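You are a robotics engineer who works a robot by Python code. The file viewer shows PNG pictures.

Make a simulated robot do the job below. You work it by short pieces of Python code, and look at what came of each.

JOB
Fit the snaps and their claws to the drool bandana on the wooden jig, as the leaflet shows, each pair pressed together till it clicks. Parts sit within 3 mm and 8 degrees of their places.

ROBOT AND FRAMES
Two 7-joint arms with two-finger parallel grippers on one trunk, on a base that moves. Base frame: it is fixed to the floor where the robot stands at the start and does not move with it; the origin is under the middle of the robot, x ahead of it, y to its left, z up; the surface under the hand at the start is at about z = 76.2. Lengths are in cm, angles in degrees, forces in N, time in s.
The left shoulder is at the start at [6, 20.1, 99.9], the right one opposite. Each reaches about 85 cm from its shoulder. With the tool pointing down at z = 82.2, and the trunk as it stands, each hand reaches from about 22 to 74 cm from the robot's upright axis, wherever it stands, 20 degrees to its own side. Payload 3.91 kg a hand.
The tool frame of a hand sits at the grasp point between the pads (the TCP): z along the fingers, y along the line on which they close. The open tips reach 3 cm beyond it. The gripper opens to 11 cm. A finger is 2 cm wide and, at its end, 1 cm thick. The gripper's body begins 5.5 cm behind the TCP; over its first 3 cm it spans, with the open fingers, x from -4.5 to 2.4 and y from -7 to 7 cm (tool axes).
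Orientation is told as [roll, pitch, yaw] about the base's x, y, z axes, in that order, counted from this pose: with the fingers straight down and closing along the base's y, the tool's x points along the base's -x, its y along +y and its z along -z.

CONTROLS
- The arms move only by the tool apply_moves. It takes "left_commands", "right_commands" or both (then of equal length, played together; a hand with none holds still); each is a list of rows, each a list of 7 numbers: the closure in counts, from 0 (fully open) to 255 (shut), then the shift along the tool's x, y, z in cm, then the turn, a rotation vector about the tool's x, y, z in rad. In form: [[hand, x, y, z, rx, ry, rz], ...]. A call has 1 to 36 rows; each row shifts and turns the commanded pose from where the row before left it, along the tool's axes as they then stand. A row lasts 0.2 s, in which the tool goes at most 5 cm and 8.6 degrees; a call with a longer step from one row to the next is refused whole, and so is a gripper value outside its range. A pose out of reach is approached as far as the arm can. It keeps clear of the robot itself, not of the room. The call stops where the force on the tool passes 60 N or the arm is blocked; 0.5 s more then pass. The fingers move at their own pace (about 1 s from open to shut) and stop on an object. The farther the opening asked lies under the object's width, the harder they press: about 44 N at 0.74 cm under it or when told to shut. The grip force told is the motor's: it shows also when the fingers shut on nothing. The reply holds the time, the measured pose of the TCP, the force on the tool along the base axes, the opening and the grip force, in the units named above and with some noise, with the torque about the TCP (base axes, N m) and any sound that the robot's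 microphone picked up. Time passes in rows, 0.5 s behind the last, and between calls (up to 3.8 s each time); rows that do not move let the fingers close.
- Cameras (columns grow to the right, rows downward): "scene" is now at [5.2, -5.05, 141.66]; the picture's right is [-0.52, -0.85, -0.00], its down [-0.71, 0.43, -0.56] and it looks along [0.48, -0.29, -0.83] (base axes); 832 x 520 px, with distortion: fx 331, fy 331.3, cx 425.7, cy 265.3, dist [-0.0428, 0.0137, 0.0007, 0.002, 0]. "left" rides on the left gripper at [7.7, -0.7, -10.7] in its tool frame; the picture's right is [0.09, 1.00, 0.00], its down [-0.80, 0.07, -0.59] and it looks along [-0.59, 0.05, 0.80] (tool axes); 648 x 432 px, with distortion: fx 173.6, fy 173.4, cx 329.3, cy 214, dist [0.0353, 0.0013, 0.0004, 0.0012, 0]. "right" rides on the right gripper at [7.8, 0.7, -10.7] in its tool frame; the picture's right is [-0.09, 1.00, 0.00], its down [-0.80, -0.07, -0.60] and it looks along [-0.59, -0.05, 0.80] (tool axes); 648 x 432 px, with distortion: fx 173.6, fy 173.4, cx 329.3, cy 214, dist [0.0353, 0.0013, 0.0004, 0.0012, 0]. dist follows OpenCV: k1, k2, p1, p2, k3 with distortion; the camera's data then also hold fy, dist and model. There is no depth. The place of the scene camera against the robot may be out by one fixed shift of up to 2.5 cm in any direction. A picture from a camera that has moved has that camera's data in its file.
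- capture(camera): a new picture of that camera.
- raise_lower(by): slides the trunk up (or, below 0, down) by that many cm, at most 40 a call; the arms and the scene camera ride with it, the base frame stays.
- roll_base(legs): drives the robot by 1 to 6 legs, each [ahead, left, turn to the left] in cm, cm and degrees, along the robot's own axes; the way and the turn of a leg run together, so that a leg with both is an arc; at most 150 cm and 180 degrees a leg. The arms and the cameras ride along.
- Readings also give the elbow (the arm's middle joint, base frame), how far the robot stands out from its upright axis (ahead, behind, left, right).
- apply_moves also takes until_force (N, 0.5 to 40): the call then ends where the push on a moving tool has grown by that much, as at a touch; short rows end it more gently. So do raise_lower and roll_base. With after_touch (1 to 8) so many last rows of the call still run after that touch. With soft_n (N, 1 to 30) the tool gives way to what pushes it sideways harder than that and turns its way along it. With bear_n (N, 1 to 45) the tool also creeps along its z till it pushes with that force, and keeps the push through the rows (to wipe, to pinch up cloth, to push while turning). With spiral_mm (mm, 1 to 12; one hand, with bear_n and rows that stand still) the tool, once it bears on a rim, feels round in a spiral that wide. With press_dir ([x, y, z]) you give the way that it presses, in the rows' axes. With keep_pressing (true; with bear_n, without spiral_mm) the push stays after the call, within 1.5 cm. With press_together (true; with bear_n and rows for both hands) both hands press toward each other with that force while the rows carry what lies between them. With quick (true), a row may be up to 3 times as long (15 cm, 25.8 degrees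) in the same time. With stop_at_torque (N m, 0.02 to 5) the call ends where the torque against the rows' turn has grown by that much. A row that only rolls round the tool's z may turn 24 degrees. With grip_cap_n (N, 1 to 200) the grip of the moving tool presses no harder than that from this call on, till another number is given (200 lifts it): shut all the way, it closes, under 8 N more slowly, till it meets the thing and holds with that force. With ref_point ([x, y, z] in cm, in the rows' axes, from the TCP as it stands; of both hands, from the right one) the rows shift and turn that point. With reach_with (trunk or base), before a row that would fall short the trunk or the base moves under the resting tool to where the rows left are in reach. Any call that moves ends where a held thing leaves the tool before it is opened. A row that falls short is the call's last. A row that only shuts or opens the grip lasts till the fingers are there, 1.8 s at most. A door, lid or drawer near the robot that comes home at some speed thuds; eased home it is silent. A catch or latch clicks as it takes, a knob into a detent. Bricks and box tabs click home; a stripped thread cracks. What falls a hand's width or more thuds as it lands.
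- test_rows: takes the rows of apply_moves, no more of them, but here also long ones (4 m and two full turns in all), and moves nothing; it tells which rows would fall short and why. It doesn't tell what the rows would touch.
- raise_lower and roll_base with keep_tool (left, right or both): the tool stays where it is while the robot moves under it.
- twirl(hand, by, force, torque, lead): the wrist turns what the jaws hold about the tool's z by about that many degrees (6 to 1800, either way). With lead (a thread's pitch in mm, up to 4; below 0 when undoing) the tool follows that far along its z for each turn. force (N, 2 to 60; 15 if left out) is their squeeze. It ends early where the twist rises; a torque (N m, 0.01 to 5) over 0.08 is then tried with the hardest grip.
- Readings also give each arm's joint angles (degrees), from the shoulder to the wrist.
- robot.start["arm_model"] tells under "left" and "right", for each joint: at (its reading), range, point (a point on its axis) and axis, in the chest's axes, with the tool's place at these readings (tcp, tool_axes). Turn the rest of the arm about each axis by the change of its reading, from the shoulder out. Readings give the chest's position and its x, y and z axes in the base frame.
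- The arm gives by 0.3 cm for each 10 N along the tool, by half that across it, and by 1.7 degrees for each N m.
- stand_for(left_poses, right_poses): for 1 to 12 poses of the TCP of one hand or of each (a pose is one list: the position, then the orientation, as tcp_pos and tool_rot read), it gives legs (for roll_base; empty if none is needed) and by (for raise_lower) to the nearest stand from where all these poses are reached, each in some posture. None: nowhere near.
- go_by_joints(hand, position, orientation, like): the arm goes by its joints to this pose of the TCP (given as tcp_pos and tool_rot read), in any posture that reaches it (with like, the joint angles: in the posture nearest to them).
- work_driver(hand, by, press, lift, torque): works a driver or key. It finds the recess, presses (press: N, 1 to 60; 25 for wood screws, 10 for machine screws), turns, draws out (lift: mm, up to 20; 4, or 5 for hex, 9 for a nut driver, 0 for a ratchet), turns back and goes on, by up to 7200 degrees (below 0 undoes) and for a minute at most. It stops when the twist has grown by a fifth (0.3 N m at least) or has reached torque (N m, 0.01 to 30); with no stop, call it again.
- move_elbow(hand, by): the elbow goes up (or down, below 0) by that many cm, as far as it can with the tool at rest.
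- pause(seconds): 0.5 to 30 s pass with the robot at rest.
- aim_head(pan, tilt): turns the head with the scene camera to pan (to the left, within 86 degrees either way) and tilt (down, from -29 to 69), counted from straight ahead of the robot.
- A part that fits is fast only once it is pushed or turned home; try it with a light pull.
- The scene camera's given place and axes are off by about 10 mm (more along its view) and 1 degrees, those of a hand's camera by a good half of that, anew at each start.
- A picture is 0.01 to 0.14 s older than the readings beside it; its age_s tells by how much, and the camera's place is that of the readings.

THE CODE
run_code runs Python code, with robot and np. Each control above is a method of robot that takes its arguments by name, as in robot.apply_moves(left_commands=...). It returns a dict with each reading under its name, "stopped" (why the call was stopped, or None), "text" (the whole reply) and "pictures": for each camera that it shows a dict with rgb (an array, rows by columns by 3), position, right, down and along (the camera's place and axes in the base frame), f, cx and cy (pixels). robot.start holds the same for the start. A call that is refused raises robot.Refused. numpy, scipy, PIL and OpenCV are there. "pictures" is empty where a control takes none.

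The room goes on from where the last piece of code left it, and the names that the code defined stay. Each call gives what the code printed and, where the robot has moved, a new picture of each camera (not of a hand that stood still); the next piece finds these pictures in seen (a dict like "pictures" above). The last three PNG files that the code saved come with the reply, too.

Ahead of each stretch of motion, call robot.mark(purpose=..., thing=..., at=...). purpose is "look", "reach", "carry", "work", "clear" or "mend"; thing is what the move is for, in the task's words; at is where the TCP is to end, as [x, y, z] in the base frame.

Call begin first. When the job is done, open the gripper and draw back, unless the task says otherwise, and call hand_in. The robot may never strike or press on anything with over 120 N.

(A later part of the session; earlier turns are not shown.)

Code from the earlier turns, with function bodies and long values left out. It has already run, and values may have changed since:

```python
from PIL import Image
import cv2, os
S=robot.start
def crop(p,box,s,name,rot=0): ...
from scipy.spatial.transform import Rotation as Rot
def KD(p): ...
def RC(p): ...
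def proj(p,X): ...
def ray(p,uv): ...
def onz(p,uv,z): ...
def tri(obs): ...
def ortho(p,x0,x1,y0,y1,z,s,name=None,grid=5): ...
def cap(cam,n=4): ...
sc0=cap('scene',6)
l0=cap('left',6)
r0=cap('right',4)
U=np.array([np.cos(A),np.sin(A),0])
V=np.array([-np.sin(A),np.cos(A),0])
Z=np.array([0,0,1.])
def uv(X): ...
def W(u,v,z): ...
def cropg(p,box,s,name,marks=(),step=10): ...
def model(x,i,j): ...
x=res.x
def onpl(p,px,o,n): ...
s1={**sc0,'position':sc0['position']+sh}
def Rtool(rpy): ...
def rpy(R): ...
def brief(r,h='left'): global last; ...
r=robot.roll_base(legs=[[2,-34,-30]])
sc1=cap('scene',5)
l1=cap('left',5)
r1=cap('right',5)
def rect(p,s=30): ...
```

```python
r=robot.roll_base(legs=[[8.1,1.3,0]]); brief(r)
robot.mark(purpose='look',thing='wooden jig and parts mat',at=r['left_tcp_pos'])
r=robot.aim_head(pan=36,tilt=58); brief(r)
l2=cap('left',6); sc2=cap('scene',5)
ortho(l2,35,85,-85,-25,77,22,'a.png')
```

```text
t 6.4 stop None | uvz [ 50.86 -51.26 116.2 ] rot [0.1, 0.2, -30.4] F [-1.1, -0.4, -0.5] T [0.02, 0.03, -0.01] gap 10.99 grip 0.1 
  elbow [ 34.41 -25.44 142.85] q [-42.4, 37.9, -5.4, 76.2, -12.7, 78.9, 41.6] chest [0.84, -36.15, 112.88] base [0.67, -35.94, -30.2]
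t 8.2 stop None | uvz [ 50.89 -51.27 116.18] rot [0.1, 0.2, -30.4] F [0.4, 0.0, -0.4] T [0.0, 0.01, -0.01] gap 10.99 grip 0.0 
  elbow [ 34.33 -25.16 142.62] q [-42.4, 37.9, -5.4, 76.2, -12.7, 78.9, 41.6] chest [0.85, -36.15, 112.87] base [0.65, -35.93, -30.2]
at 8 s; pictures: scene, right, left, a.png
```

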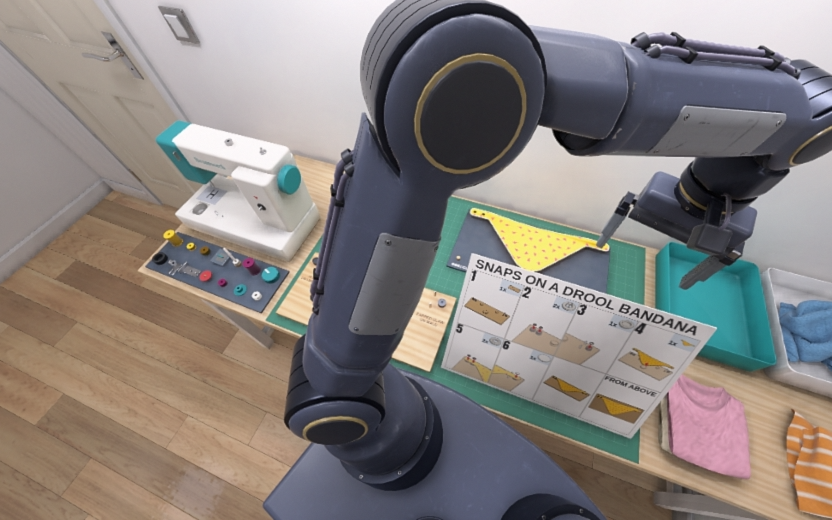

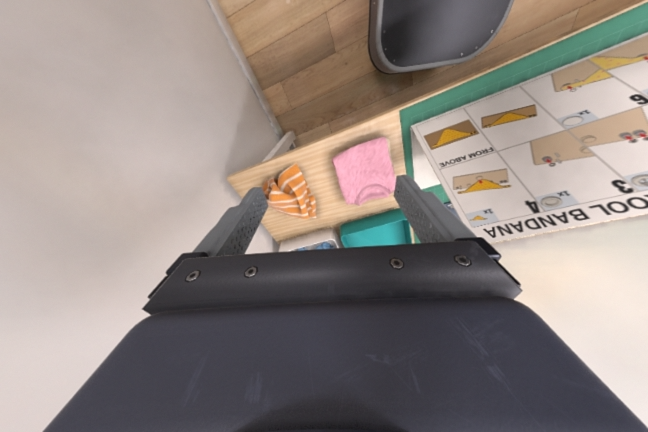

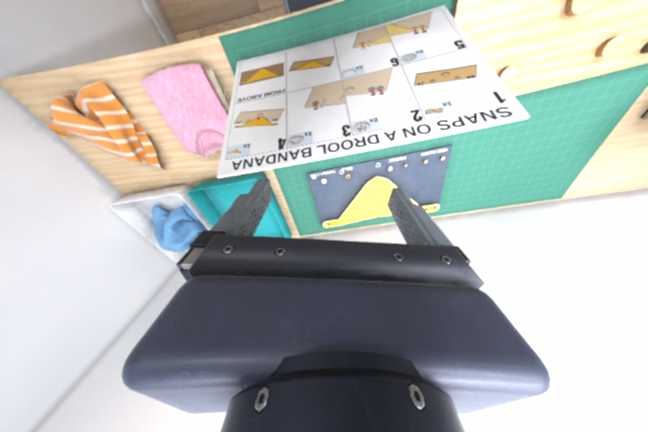

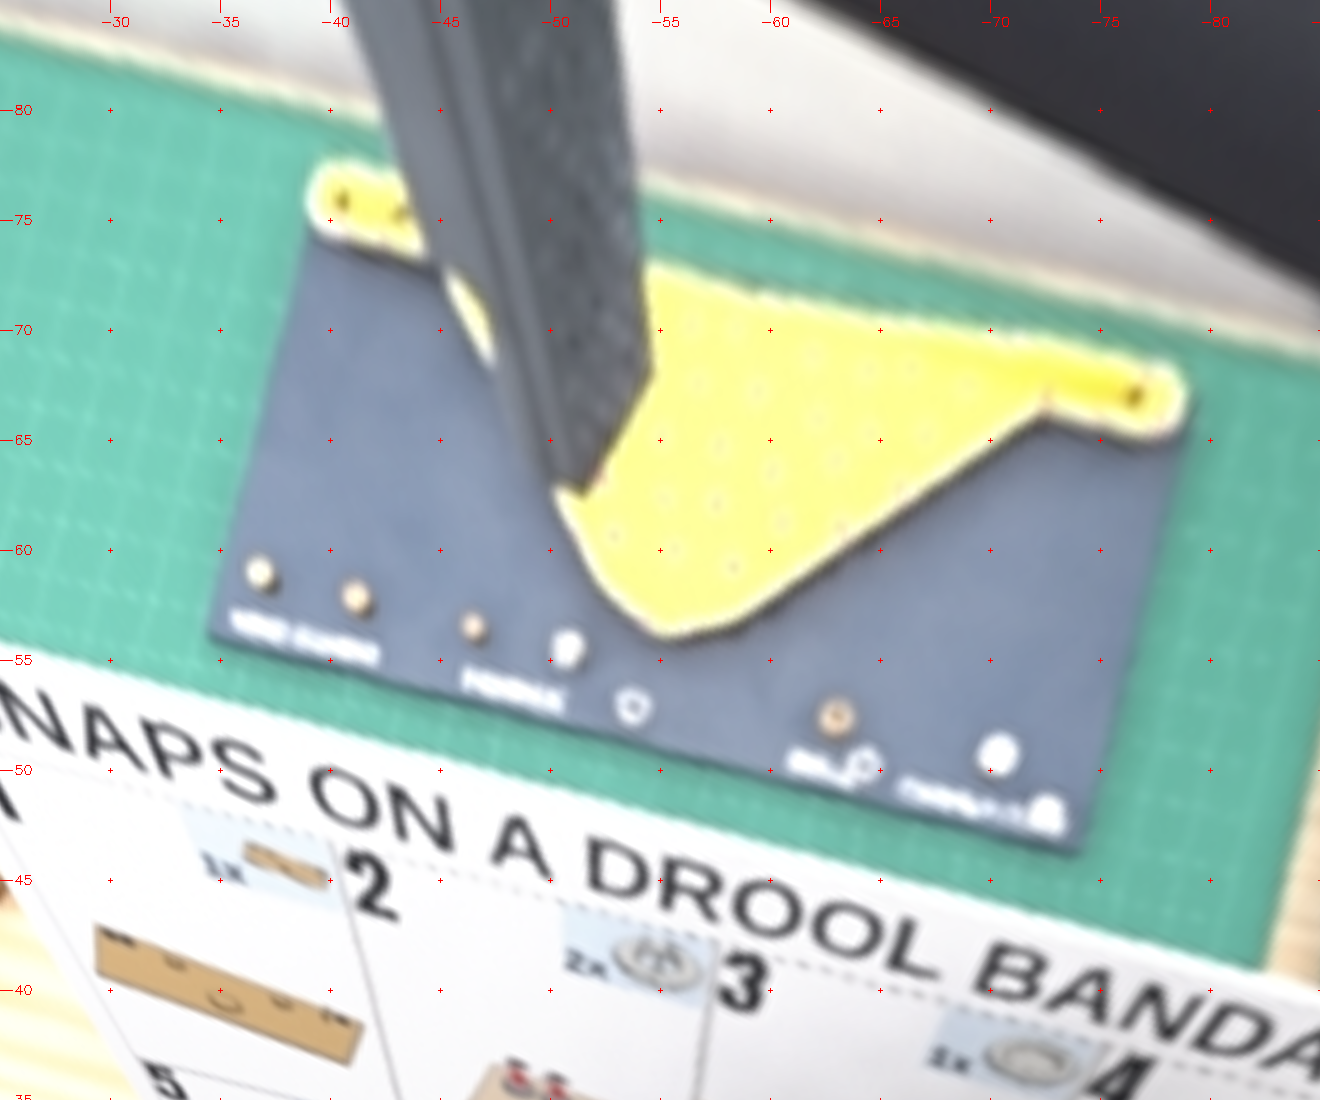

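```python
from scipy.spatial.transform import Slerp
from scipy.interpolate import PchipInterpolator
def Rt(yaw,lean=0):
    # yaw in base degrees; lean>0 tips the wrist toward +v (about the u axis)
    return Rot.from_rotvec(-np.radians(lean)*U).as_matrix()@Rtool([0,0,yaw])
def cnt(g): return float(np.clip(255*(1-g/11.0),0,255))
def pose(h='left',r=None):
    r=r or last; return np.array(r[h+'_tcp_pos'],float),Rtool(r[h+'_tool_rot'])
GR={'left':0.,'right':0.}
CMD={}
def rows_for(wps,h='left',grip=None,step=3.5,astep=7.0,start=None,ease=True):
    p0,Ra=start or pose(h)
    Ps=[p0]+[np.array(w[0],float) for w in wps]; Rs=[Ra]
    for w in wps: Rs.append(Rs[-1] if w[1] is None else w[1])
    d=[max(np.linalg.norm(Ps[i+1]-Ps[i])/step,np.degrees(Rot.from_matrix(Rs[i].T@Rs[i+1]).magnitude())/astep,1e-3) for i in range(len(wps))]
    t=np.r_[0,np.cumsum(d)]; f=PchipInterpolator(t,np.array(Ps)); sl=Slerp(t,Rot.from_matrix(np.array(Rs)))
    n=max(1,int(np.ceil(t[-1])))
    g=GR[h] if grip is None else grip
    while True:
        w=np.ones(n)
        if ease and n>=2: w=np.r_[0.5,np.ones(n-1),0.5,0.2]
        ts=np.clip(np.cumsum(w)/w.sum()*t[-1],0,t[-1])
        rows=[];p=p0;R=Ra;pts=[]
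        for s in ts:
            q=f(s);Q=sl(s).as_matrix()
            rows.append([g]+list(R.T@(q-p))+list(Rot.from_matrix(R.T@Q).as_rotvec())); p,R=q,Q; pts.append(q)
        a=np.array(rows)
        if np.linalg.norm(a[:,1:4],axis=1).max()<4.9 and np.degrees(np.linalg.norm(a[:,4:],axis=1).max())<8.5: break
        n+=1
    return [[float(v) for v in r_] for r_ in rows],(p,R),pts
def fk(r,h='left'):
    m=S['arm_model'][h]; q=np.array(r[h+'_joint angles'])-np.array(m['at'])
    pts=[np.array(a,float) for a in m['point']]+[np.array(m['tcp'],float)]; ax=[np.array(a,float) for a in m['axis']]
    for i in range(7):
        Q=Rot.from_rotvec(ax[i]/np.linalg.norm(ax[i])*np.radians(q[i])).as_matrix()
        for j in range(i+1,8): pts[j]=pts[i]+Q@(pts[j]-pts[i])
        for j in range(i+1,7): ax[j]=Q@ax[j]
    C=np.array(r['chest axes']).T; o=np.array(r['chest position'])
    return [o+C@p for p in pts],[C@a for a in ax]
LEAF=np.array([W(36+15.1*s-0.02*(-26.3-v),v,76.5+26.6*s) for s in np.linspace(0,1,31) for v in np.linspace(-26.3,-69.3,44)])
def clear(r=None,h='left'):
    r=r or last; pts,ax=fk(r,h); p,R=pose(h,r); wr=p-20.5*R[:,2]; out={}
    for nm,a,b in [('upper',pts[1],np.array(r[h+'_elbow'])),('fore',np.array(r[h+'_elbow']),wr),('hand',wr,p)]:
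        L=a+np.linspace(0,1,40)[:,None]*(b-a); out[nm]=round(float(np.linalg.norm(L[:,None]-LEAF[None],axis=2).min()),1)
    print('  axis-to-leaflet',out,'shoulder',uv(pts[1]))
def go(wps,h='left',grip=None,step=3.5,astep=7.0,hold=0,usecmd=False,**kw):
    rows,end,pts=rows_for(wps,h,grip,step,astep,start=CMD.get(h) if usecmd else None)
    rows+= [[rows[-1][0],0,0,0,0,0,0]]*hold
    r=robot.apply_moves(**{h+'_commands':rows},**kw); GR[h]=rows[-1][0]; CMD[h]=end
    brief(r,h); p,R=pose(h,r)
    print('  rows',len(rows),'err uvz',uv(p-end[0]),'ang',np.degrees(Rot.from_matrix(R@end[1].T).as_rotvec())); clear(r,h)
    return r
VIEWS=[]
def look(h='left',n=6,tag=''):
    q=cap(h,n); q['tcp'],q['R']=pose(h); q['gap']=last[h+'_finger_gap']; q['h']=h; q['tag']=tag; VIEWS.append(q)
    print('  view',len(VIEWS)-1,'mount',q['R'].T@(q['position']-q['tcp']))
    return q
l2=look(tag='high')
wps=[(W(63,-49,112),Rt(10)),(W(68,-46.5,101),Rt(55)),(W(67,-45,88),Rt(76))]
rows,end,pts=rows_for(wps,grip=cnt(3.0)); print([uv(p).tolist() for p in pts]); print(robot.test_rows(left_commands=rows)['text'])
```

```text
view 0 mount [  7.75  -0.73 -10.64]
[[52.21, -51.07, 116.03], [54.75, -50.66, 115.57], [57.11, -50.24, 114.95], [59.22, -49.83, 114.18], [61.06, -49.45, 113.31], [62.55, -49.11, 112.36], [63.74, -48.8, 111.32], [64.88, -48.42, 110.07], [65.93, -48.0, 108.61], [66.82, -47.57, 106.94], [67.5, -47.15, 105.07], [67.91, -46.77, 103.0], [67.99, -46.47, 100.74], [67.89, -46.14, 97.97], [67.7, -45.73, 94.59], [67.36, -45.3, 90.8], [67.11, -45.08, 88.81], [67.0, -45.0, 88.0]]
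every row is in reach
at 8 s; pictures: scene
```

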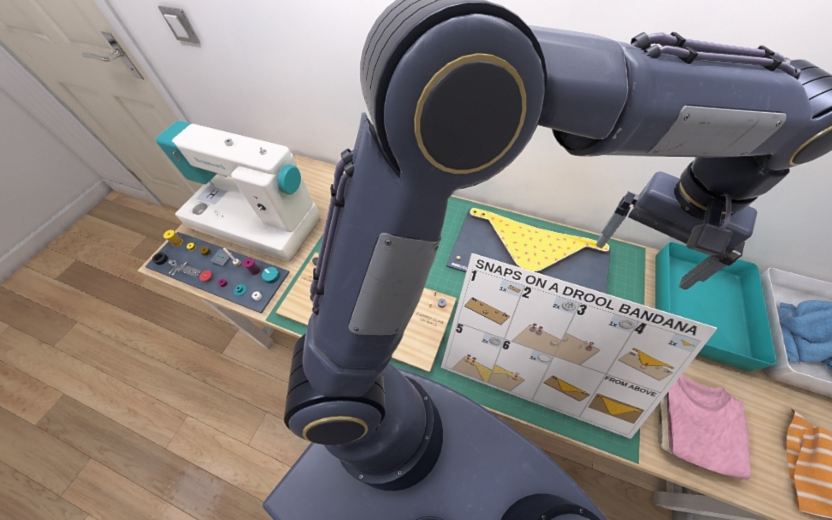

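```python
wps[-1]=(W(66,-45,86),Rt(76))
robot.mark(purpose='reach',thing='ring claws, passing over the loose parts',at=list(wps[-1][0]))
r=go(wps,grip=cnt(3.0))
v1=look(tag='loose')
def orth(p,u0,u1,v0,v1,z,s,name=None,grid=1,marks=(),gamma=1.0):
    us=u1-(np.arange(int((u1-u0)*s)))/s; vs=v1-(np.arange(int((v1-v0)*s)))/s
    Uu,Vv=np.meshgrid(us,vs,indexing='ij')
    q=proj(p,Uu[...,None]*U+Vv[...,None]*V+z*Z).astype(np.float32)
    im=cv2.remap(p['rgb'],q[...,0],q[...,1],cv2.INTER_CUBIC)
    im=np.ascontiguousarray((255*(im/255.)**gamma).astype(np.uint8))
    if grid:
        for a in np.arange(np.ceil(u0/grid)*grid,u1,grid):
            r_=int(round((u1-a)*s)); cv2.line(im,(0,r_),(8,r_),(255,0,0),1); cv2.putText(im,'%g'%a,(10,r_+4),0,0.4,(255,0,0),1)
            for b in np.arange(np.ceil(v0/grid)*grid,v1,grid):
                cv2.circle(im,(int(round((v1-b)*s)),r_),1,(255,0,0),-1)
        for b in np.arange(np.ceil(v0/grid)*grid,v1,grid):
            c=int(round((v1-b)*s)); cv2.line(im,(c,0),(c,8),(255,0,0),1); cv2.putText(im,'%g'%b,(c-12,22),0,0.4,(255,0,0),1)
    for m in marks:
        for t in np.arange(0,360,15): cv2.circle(im,(int(round((v1-m[1]+m[2]*np.cos(np.radians(t)))*s)),int(round((u1-m[0]+m[2]*np.sin(np.radians(t)))*s))),1,(255,0,255),-1)
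    if name: Image.fromarray(im).save(name)
    return im
orth(v1,61,70,-62,-46,77,90,'a.png'); orth(v1,61,70,-43,-19,77,60,'b.png')
```

```text
t 13.0 stop None | uvz [ 65.9  -45.09  86.11] rot [-0.1, -0.1, 76.0] F [-0.3, 0.2, 0.3] T [0.01, -0.01, -0.01] gap 3.04 grip 0.1 
  elbow [ 45.15 -34.64 128.18] q [-27.0, 71.2, -26.9, 70.5, 8.5, 46.5, 116.5] chest [0.8, -36.18, 113.06] base [0.66, -35.93, -30.2]
  extra {"left joints allow a turn about the tool's z of": [330.0, -80.0]}
  rows 19 err uvz [-0.1  -0.09  0.11] ang [ 0.07 -0.12 -0.  ]
  axis-to-leaflet {'upper': 24.4, 'fore': 13.3, 'hand': 15.1} shoulder [ 20.84 -17.12 113.08]
  view 1 mount [  7.45  -0.68 -10.64]
at 13 s; pictures: scene, left, a.png, b.png
```

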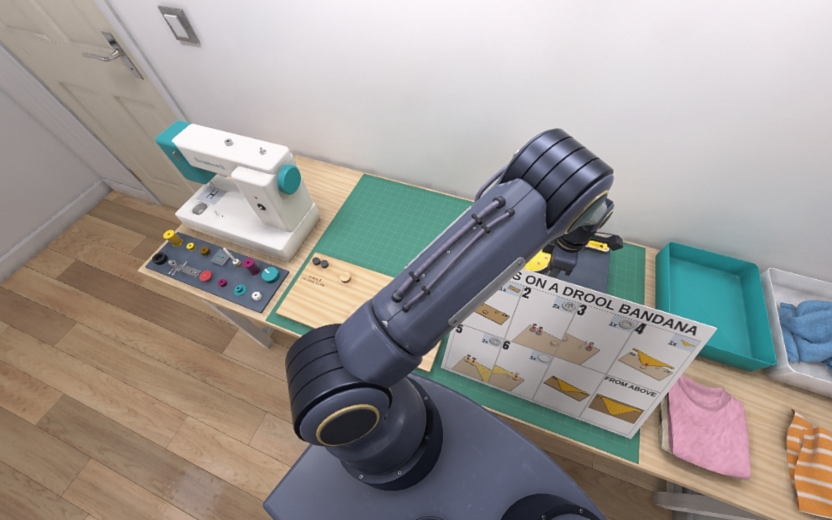

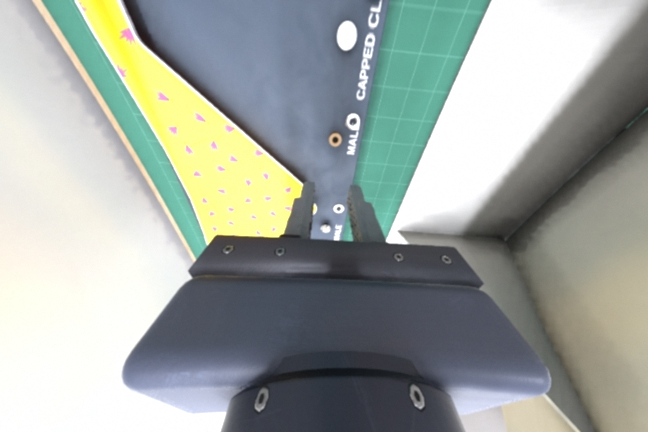

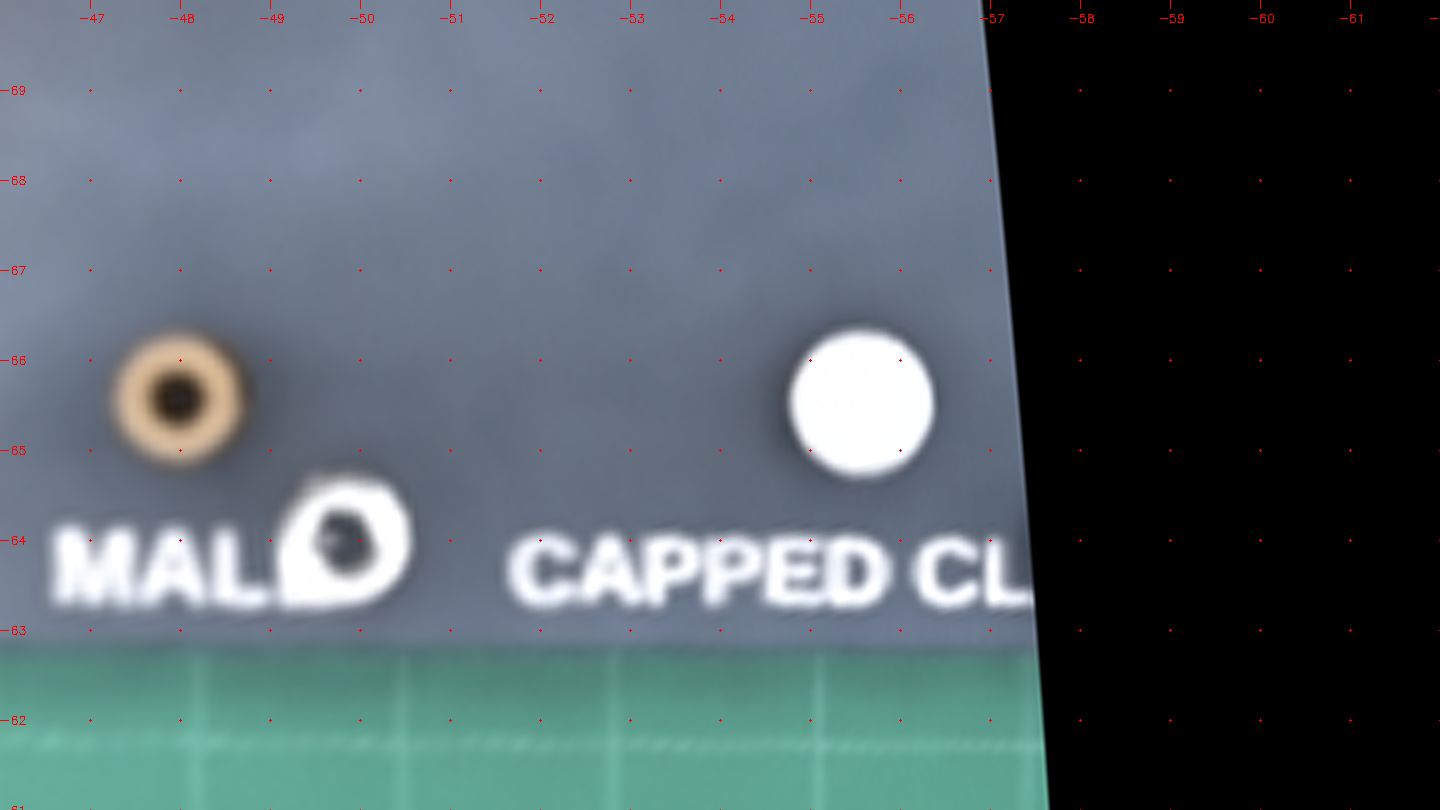

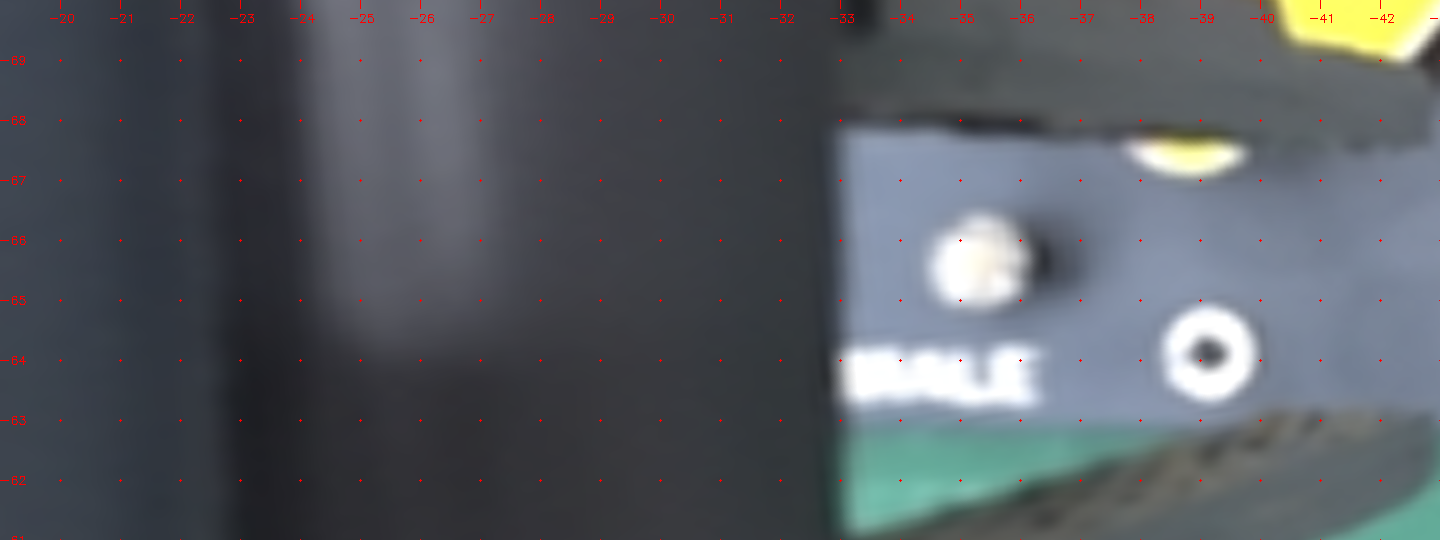

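```python
def zoom(p,X,rad=16,s=16,gamma=1.0):
    c=proj(p,X) if len(X)==3 else np.array(X)
    M=np.array([[1/s,0,c[0]-rad],[0,1/s,c[1]-rad]])
    im=cv2.warpAffine(p['rgb'],M,(int(2*rad*s),int(2*rad*s)),flags=cv2.INTER_LANCZOS4|cv2.WARP_INVERSE_MAP)
    return (255*(im/255.)**gamma).astype(np.uint8)
def sheet(rows,name): Image.fromarray(np.vstack([np.hstack(r_) for r_ in rows])).save(name)
pa,pb,pc,pf=W(64.1,-39.1,77),W(64,-49.8,77),W(64,-58.9,77),W(65.6,-35.3,77)
sheet([[zoom(v1,X,14,16,g) for X in (pa,pb,pf)] for g in (1,3)],'a.png')
sheet([[zoom(l2,X,7,32,2) for X in (pa,pb,pc)],[zoom(l2,X,7,32,2) for X in (W(66.1,-21.4,77),W(66.1,-26,77),pf)]],'b.png')
sheet([[zoom(l0,X,9,25,1.5) for X in ((80,157),(3,134),(102,170))],[zoom(l0,(185,190),9,25,1.5),zoom(sc2,(459,259),9,25,1.5),zoom(sc0,(428,208),9,25,1.5)]],'c.png')
```

```text
at 13 s; pictures: a.png, b.png, c.png
```

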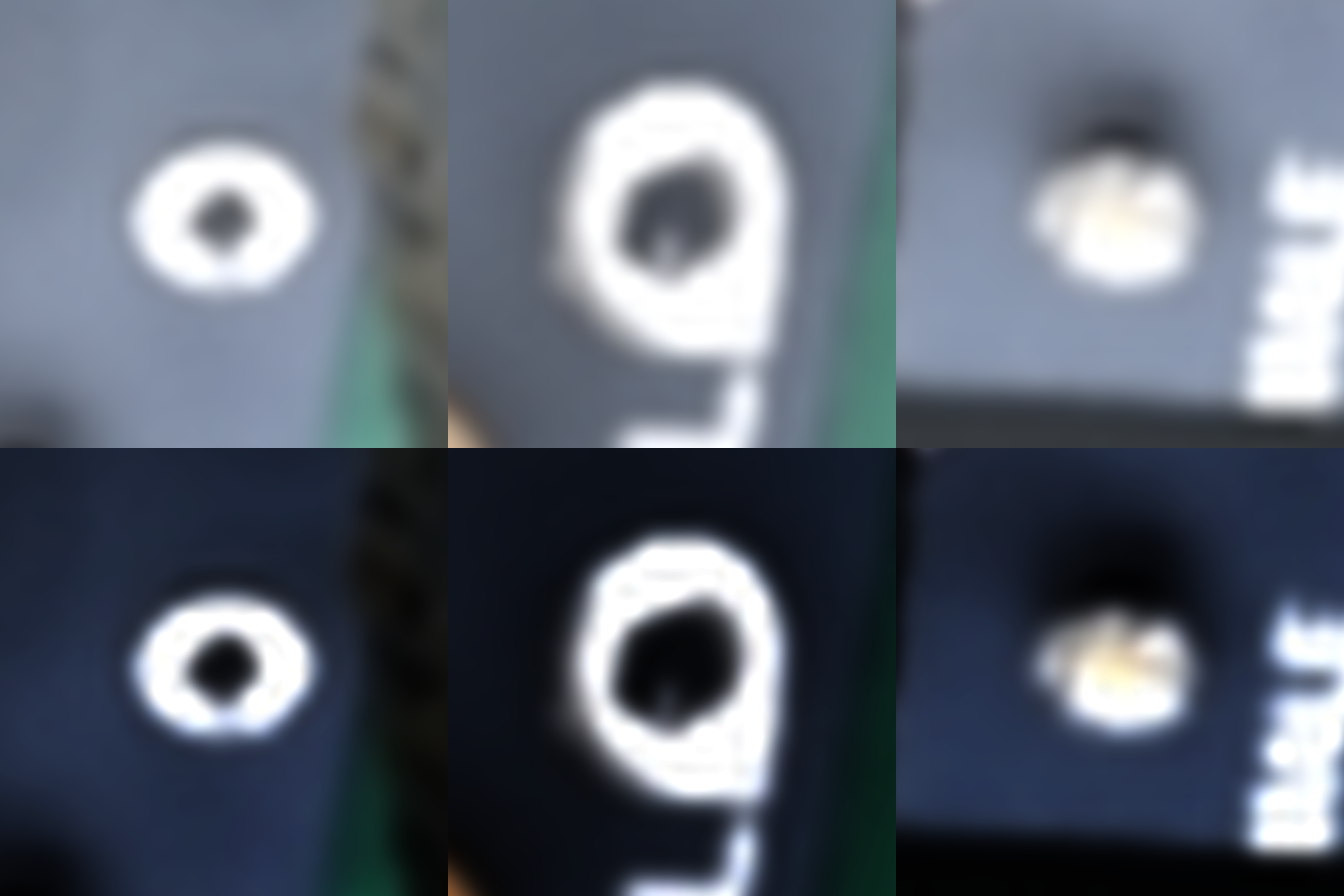

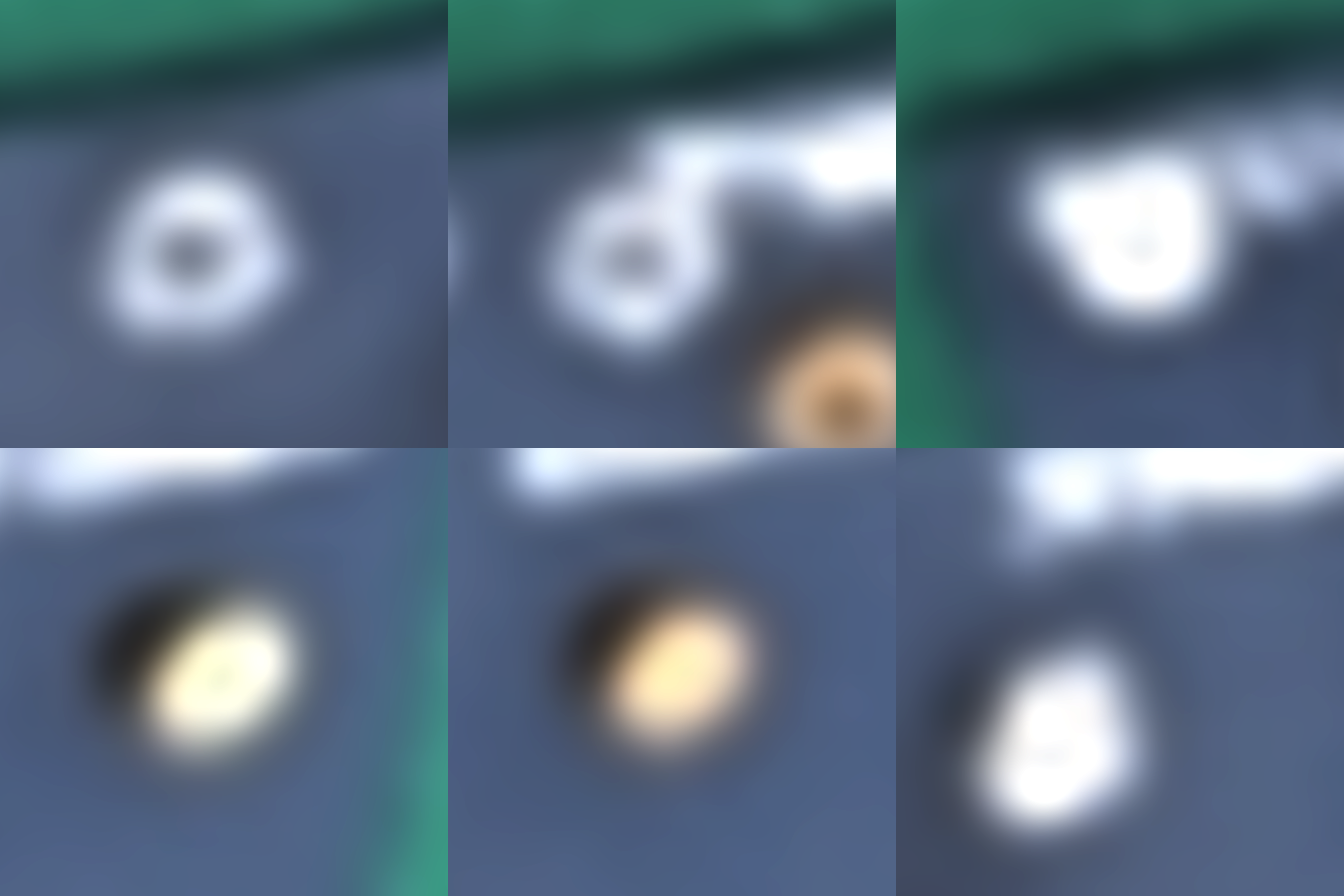

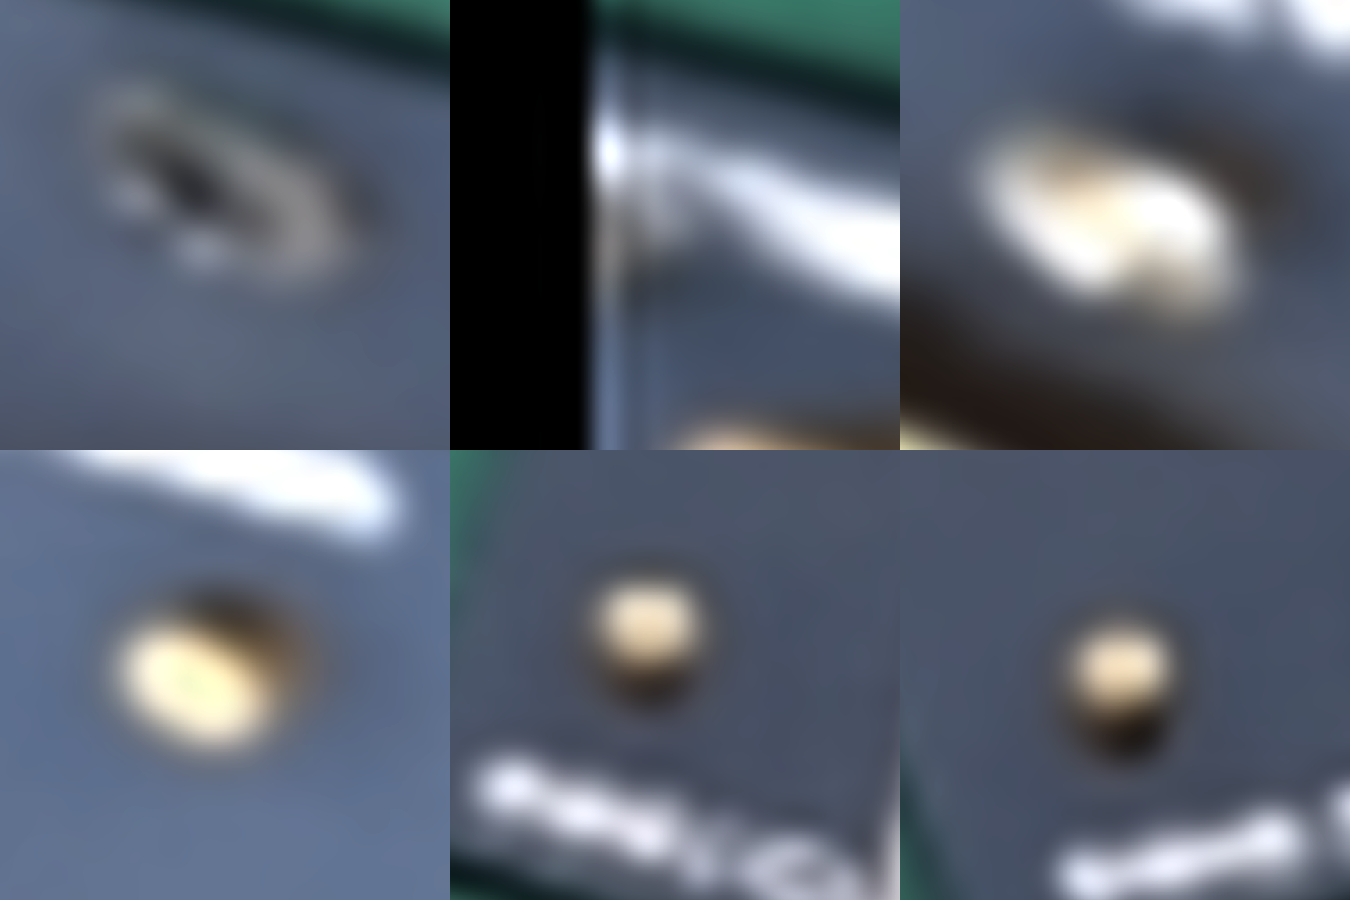

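```python
def icon(p,i,j,s=70):
    o=model(x,0,0); e1=model(x,1,0)-o; e2=model(x,0,1)-o
    a=np.linspace(i-0.5,i+0.08,350); b=np.linspace(j+0.1,j-0.345,350); I,J=np.meshgrid(a,b)
    q=proj(p,o+I[...,None]*e1+J[...,None]*e2).astype(np.float32); im=cv2.remap(p['rgb'],q[...,0],q[...,1],cv2.INTER_LANCZOS4)
    return (255*(im/255.)**1.6).astype(np.uint8)
rr2=cap('right',6)
sheet([[icon(p,*ij) for ij in [(2,2),(3,2),(1,1),(2,1)]] for p in (l2,sc2,rr2,r0)],'a.png')
```

```text
at 13 s; pictures: a.png
```

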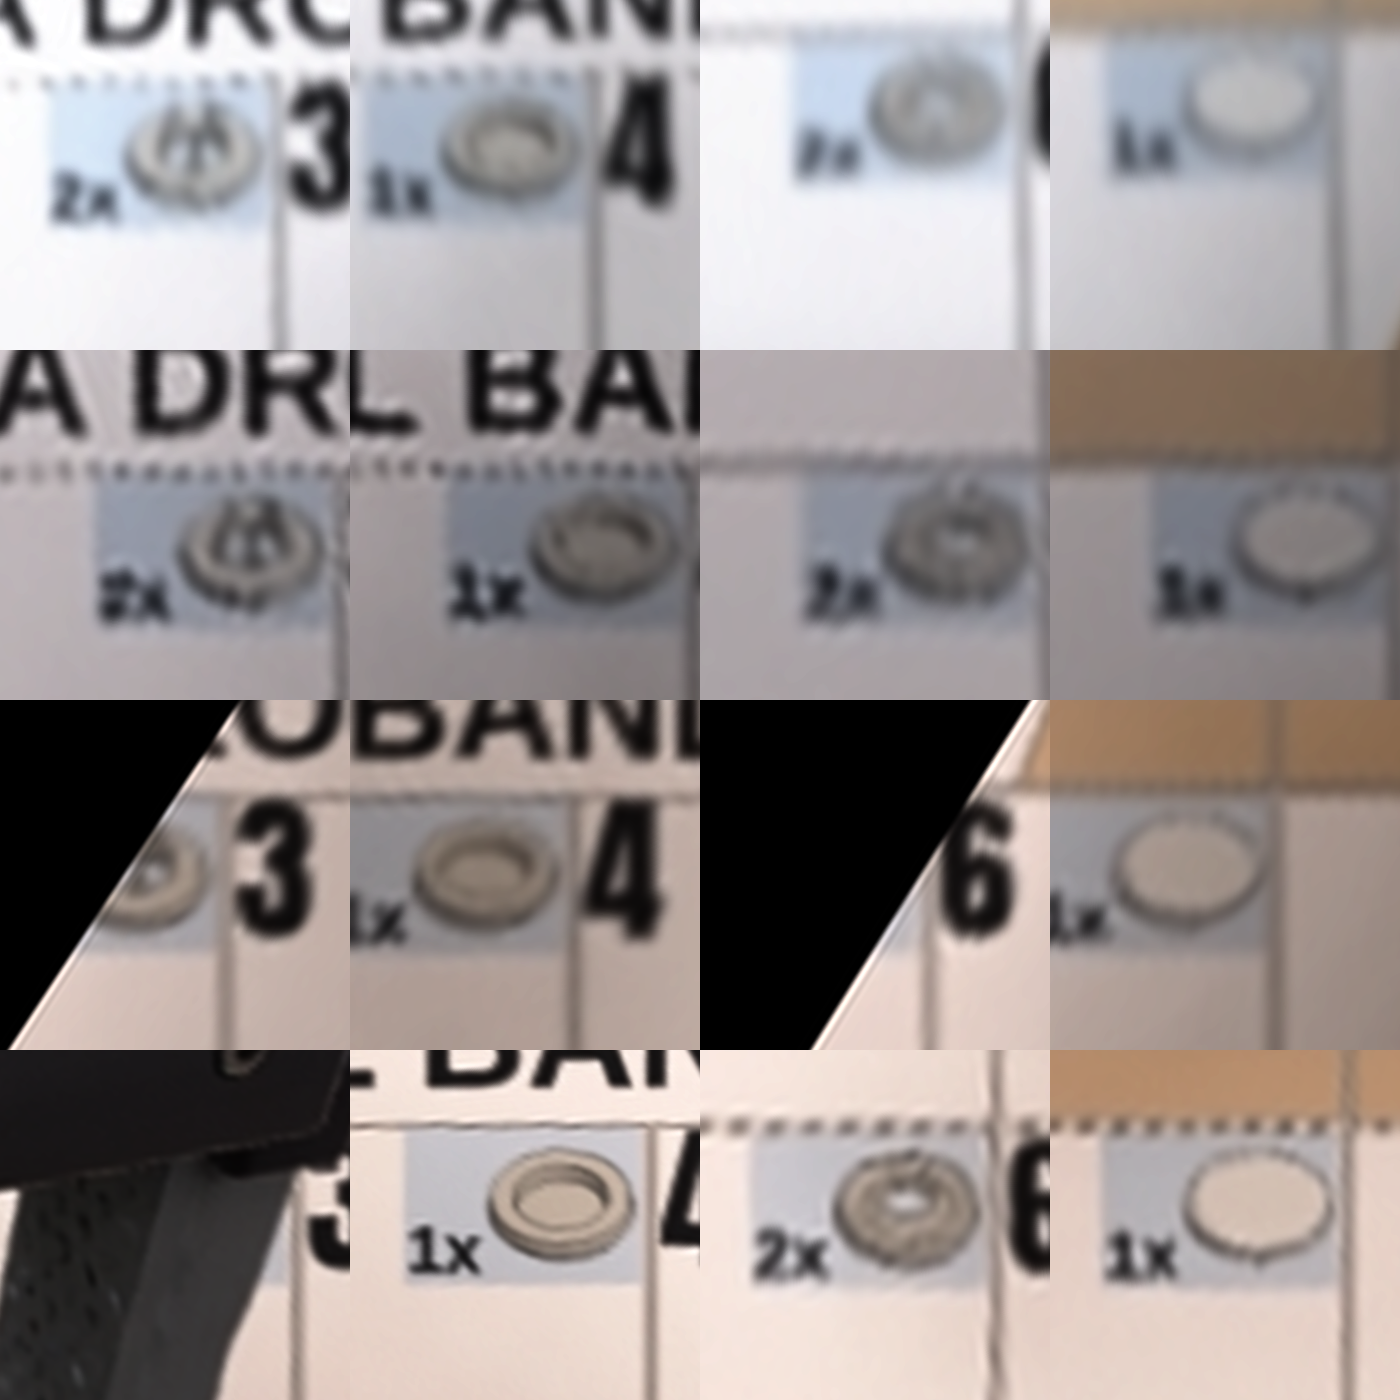

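```python
orth(l2,54,90,-85,0,76.6,17,'a.png',grid=5,gamma=1.3)
orth(v1,54,90,-62,-28,76.6,32,'b.png',grid=5,gamma=1.3)
sc3=cap('scene',6)
crop(sc3,(130,160,470,370),4.4,'c.png')
```

```text
at 13 s; pictures: a.png, b.png, c.png
```

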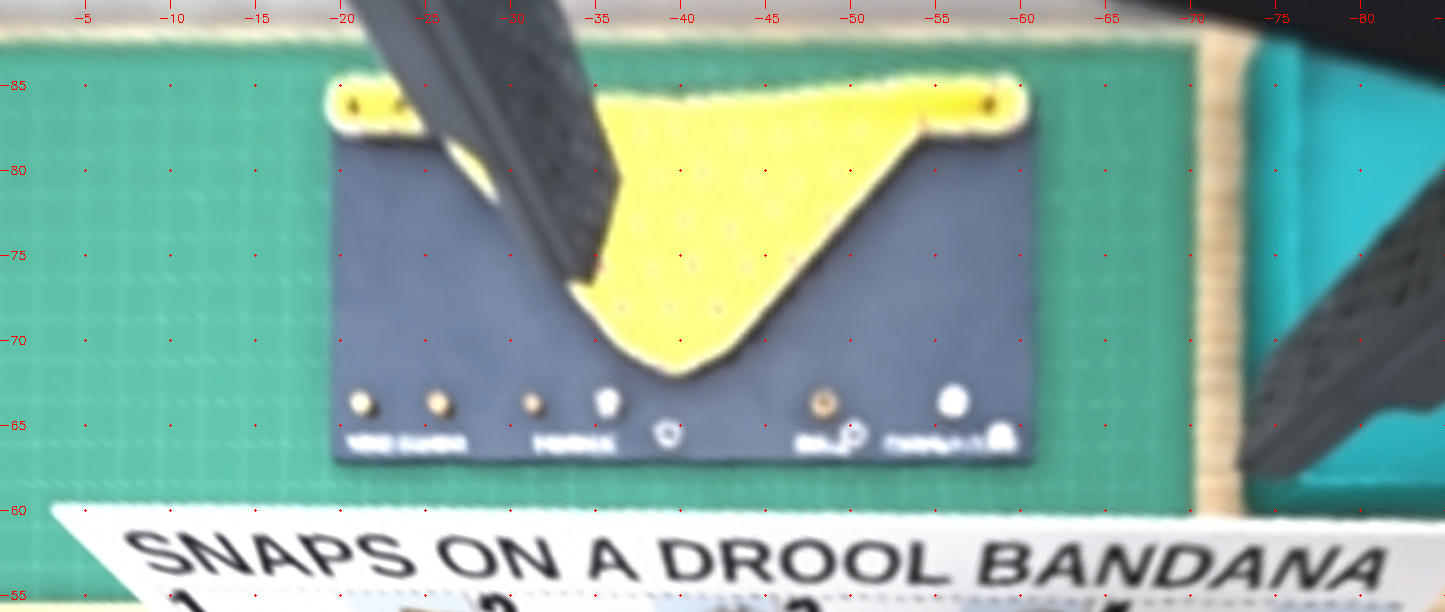

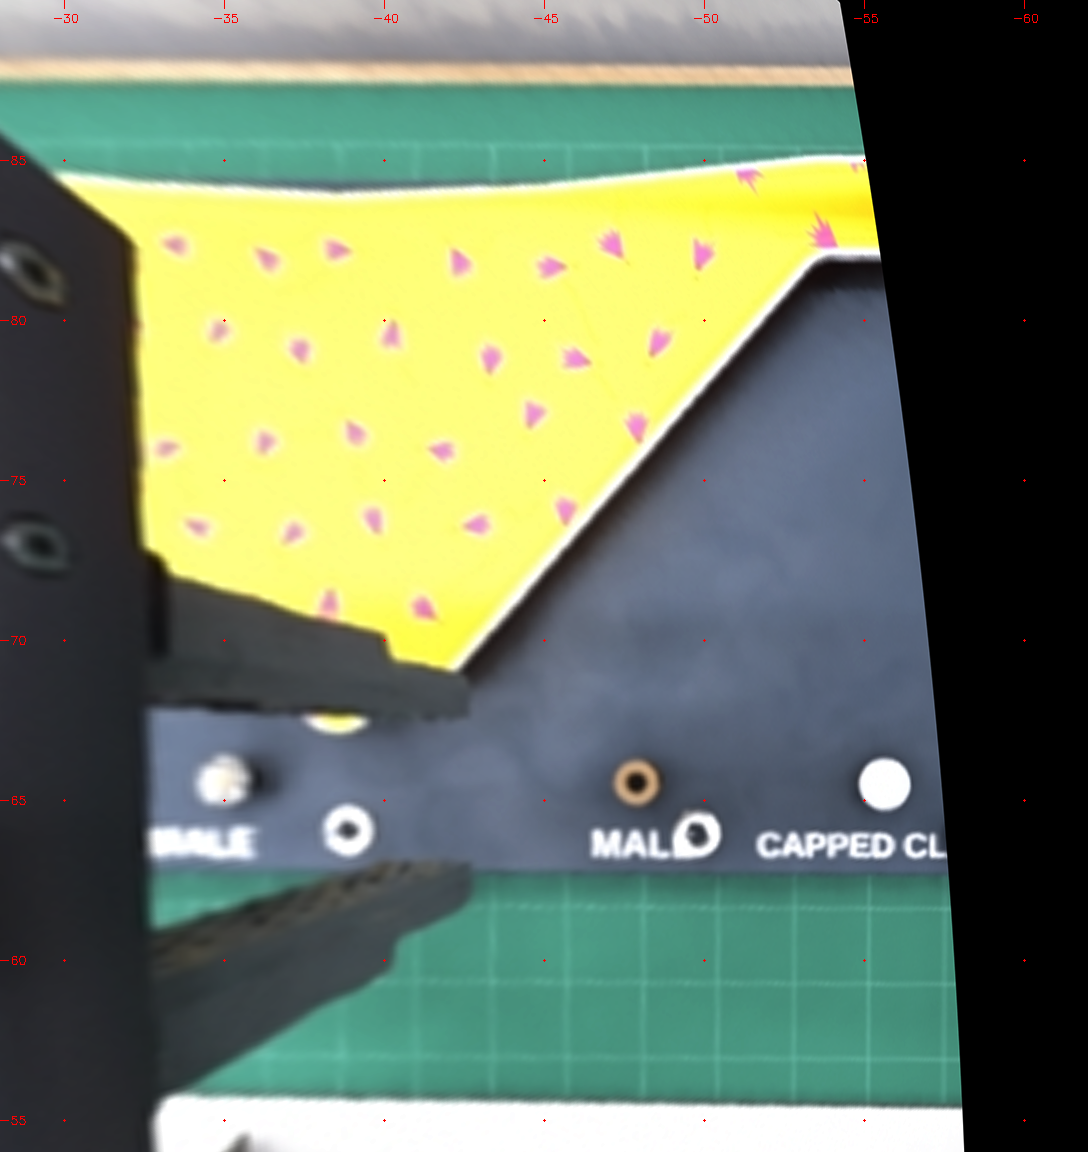

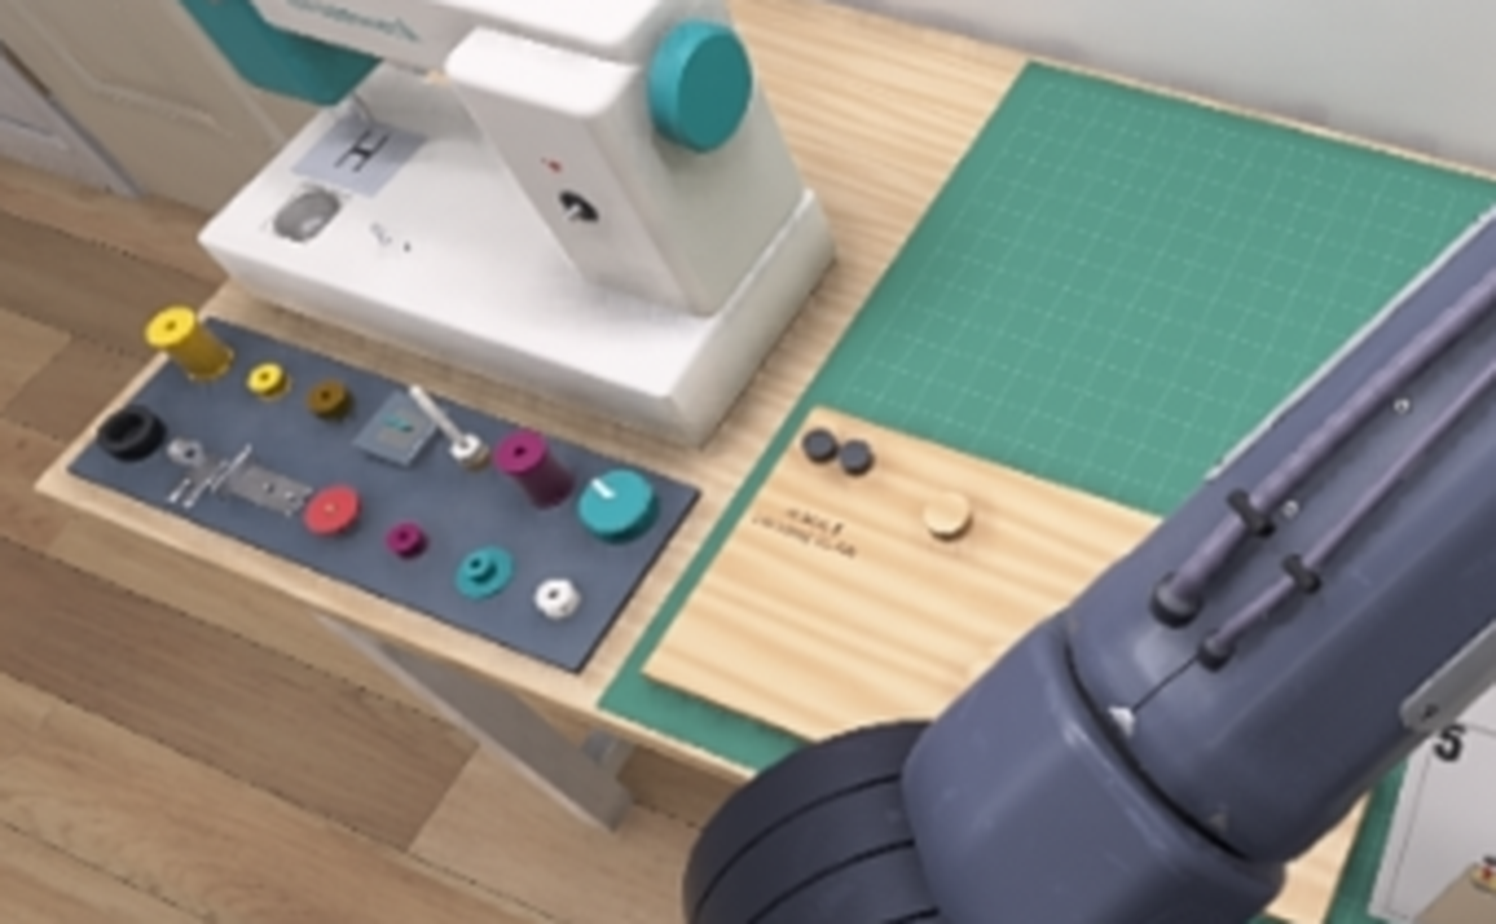

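```python
cropg(sc3,(570,220,832,420),5.5,'a.png',step=20)
cropg(sc1,(280,120,545,300),5.5,'b.png',step=20)
crop(l2,(170,120,480,260),4.8,'c.png',180)
```

```text
at 13 s; pictures: a.png, b.png, c.png
```

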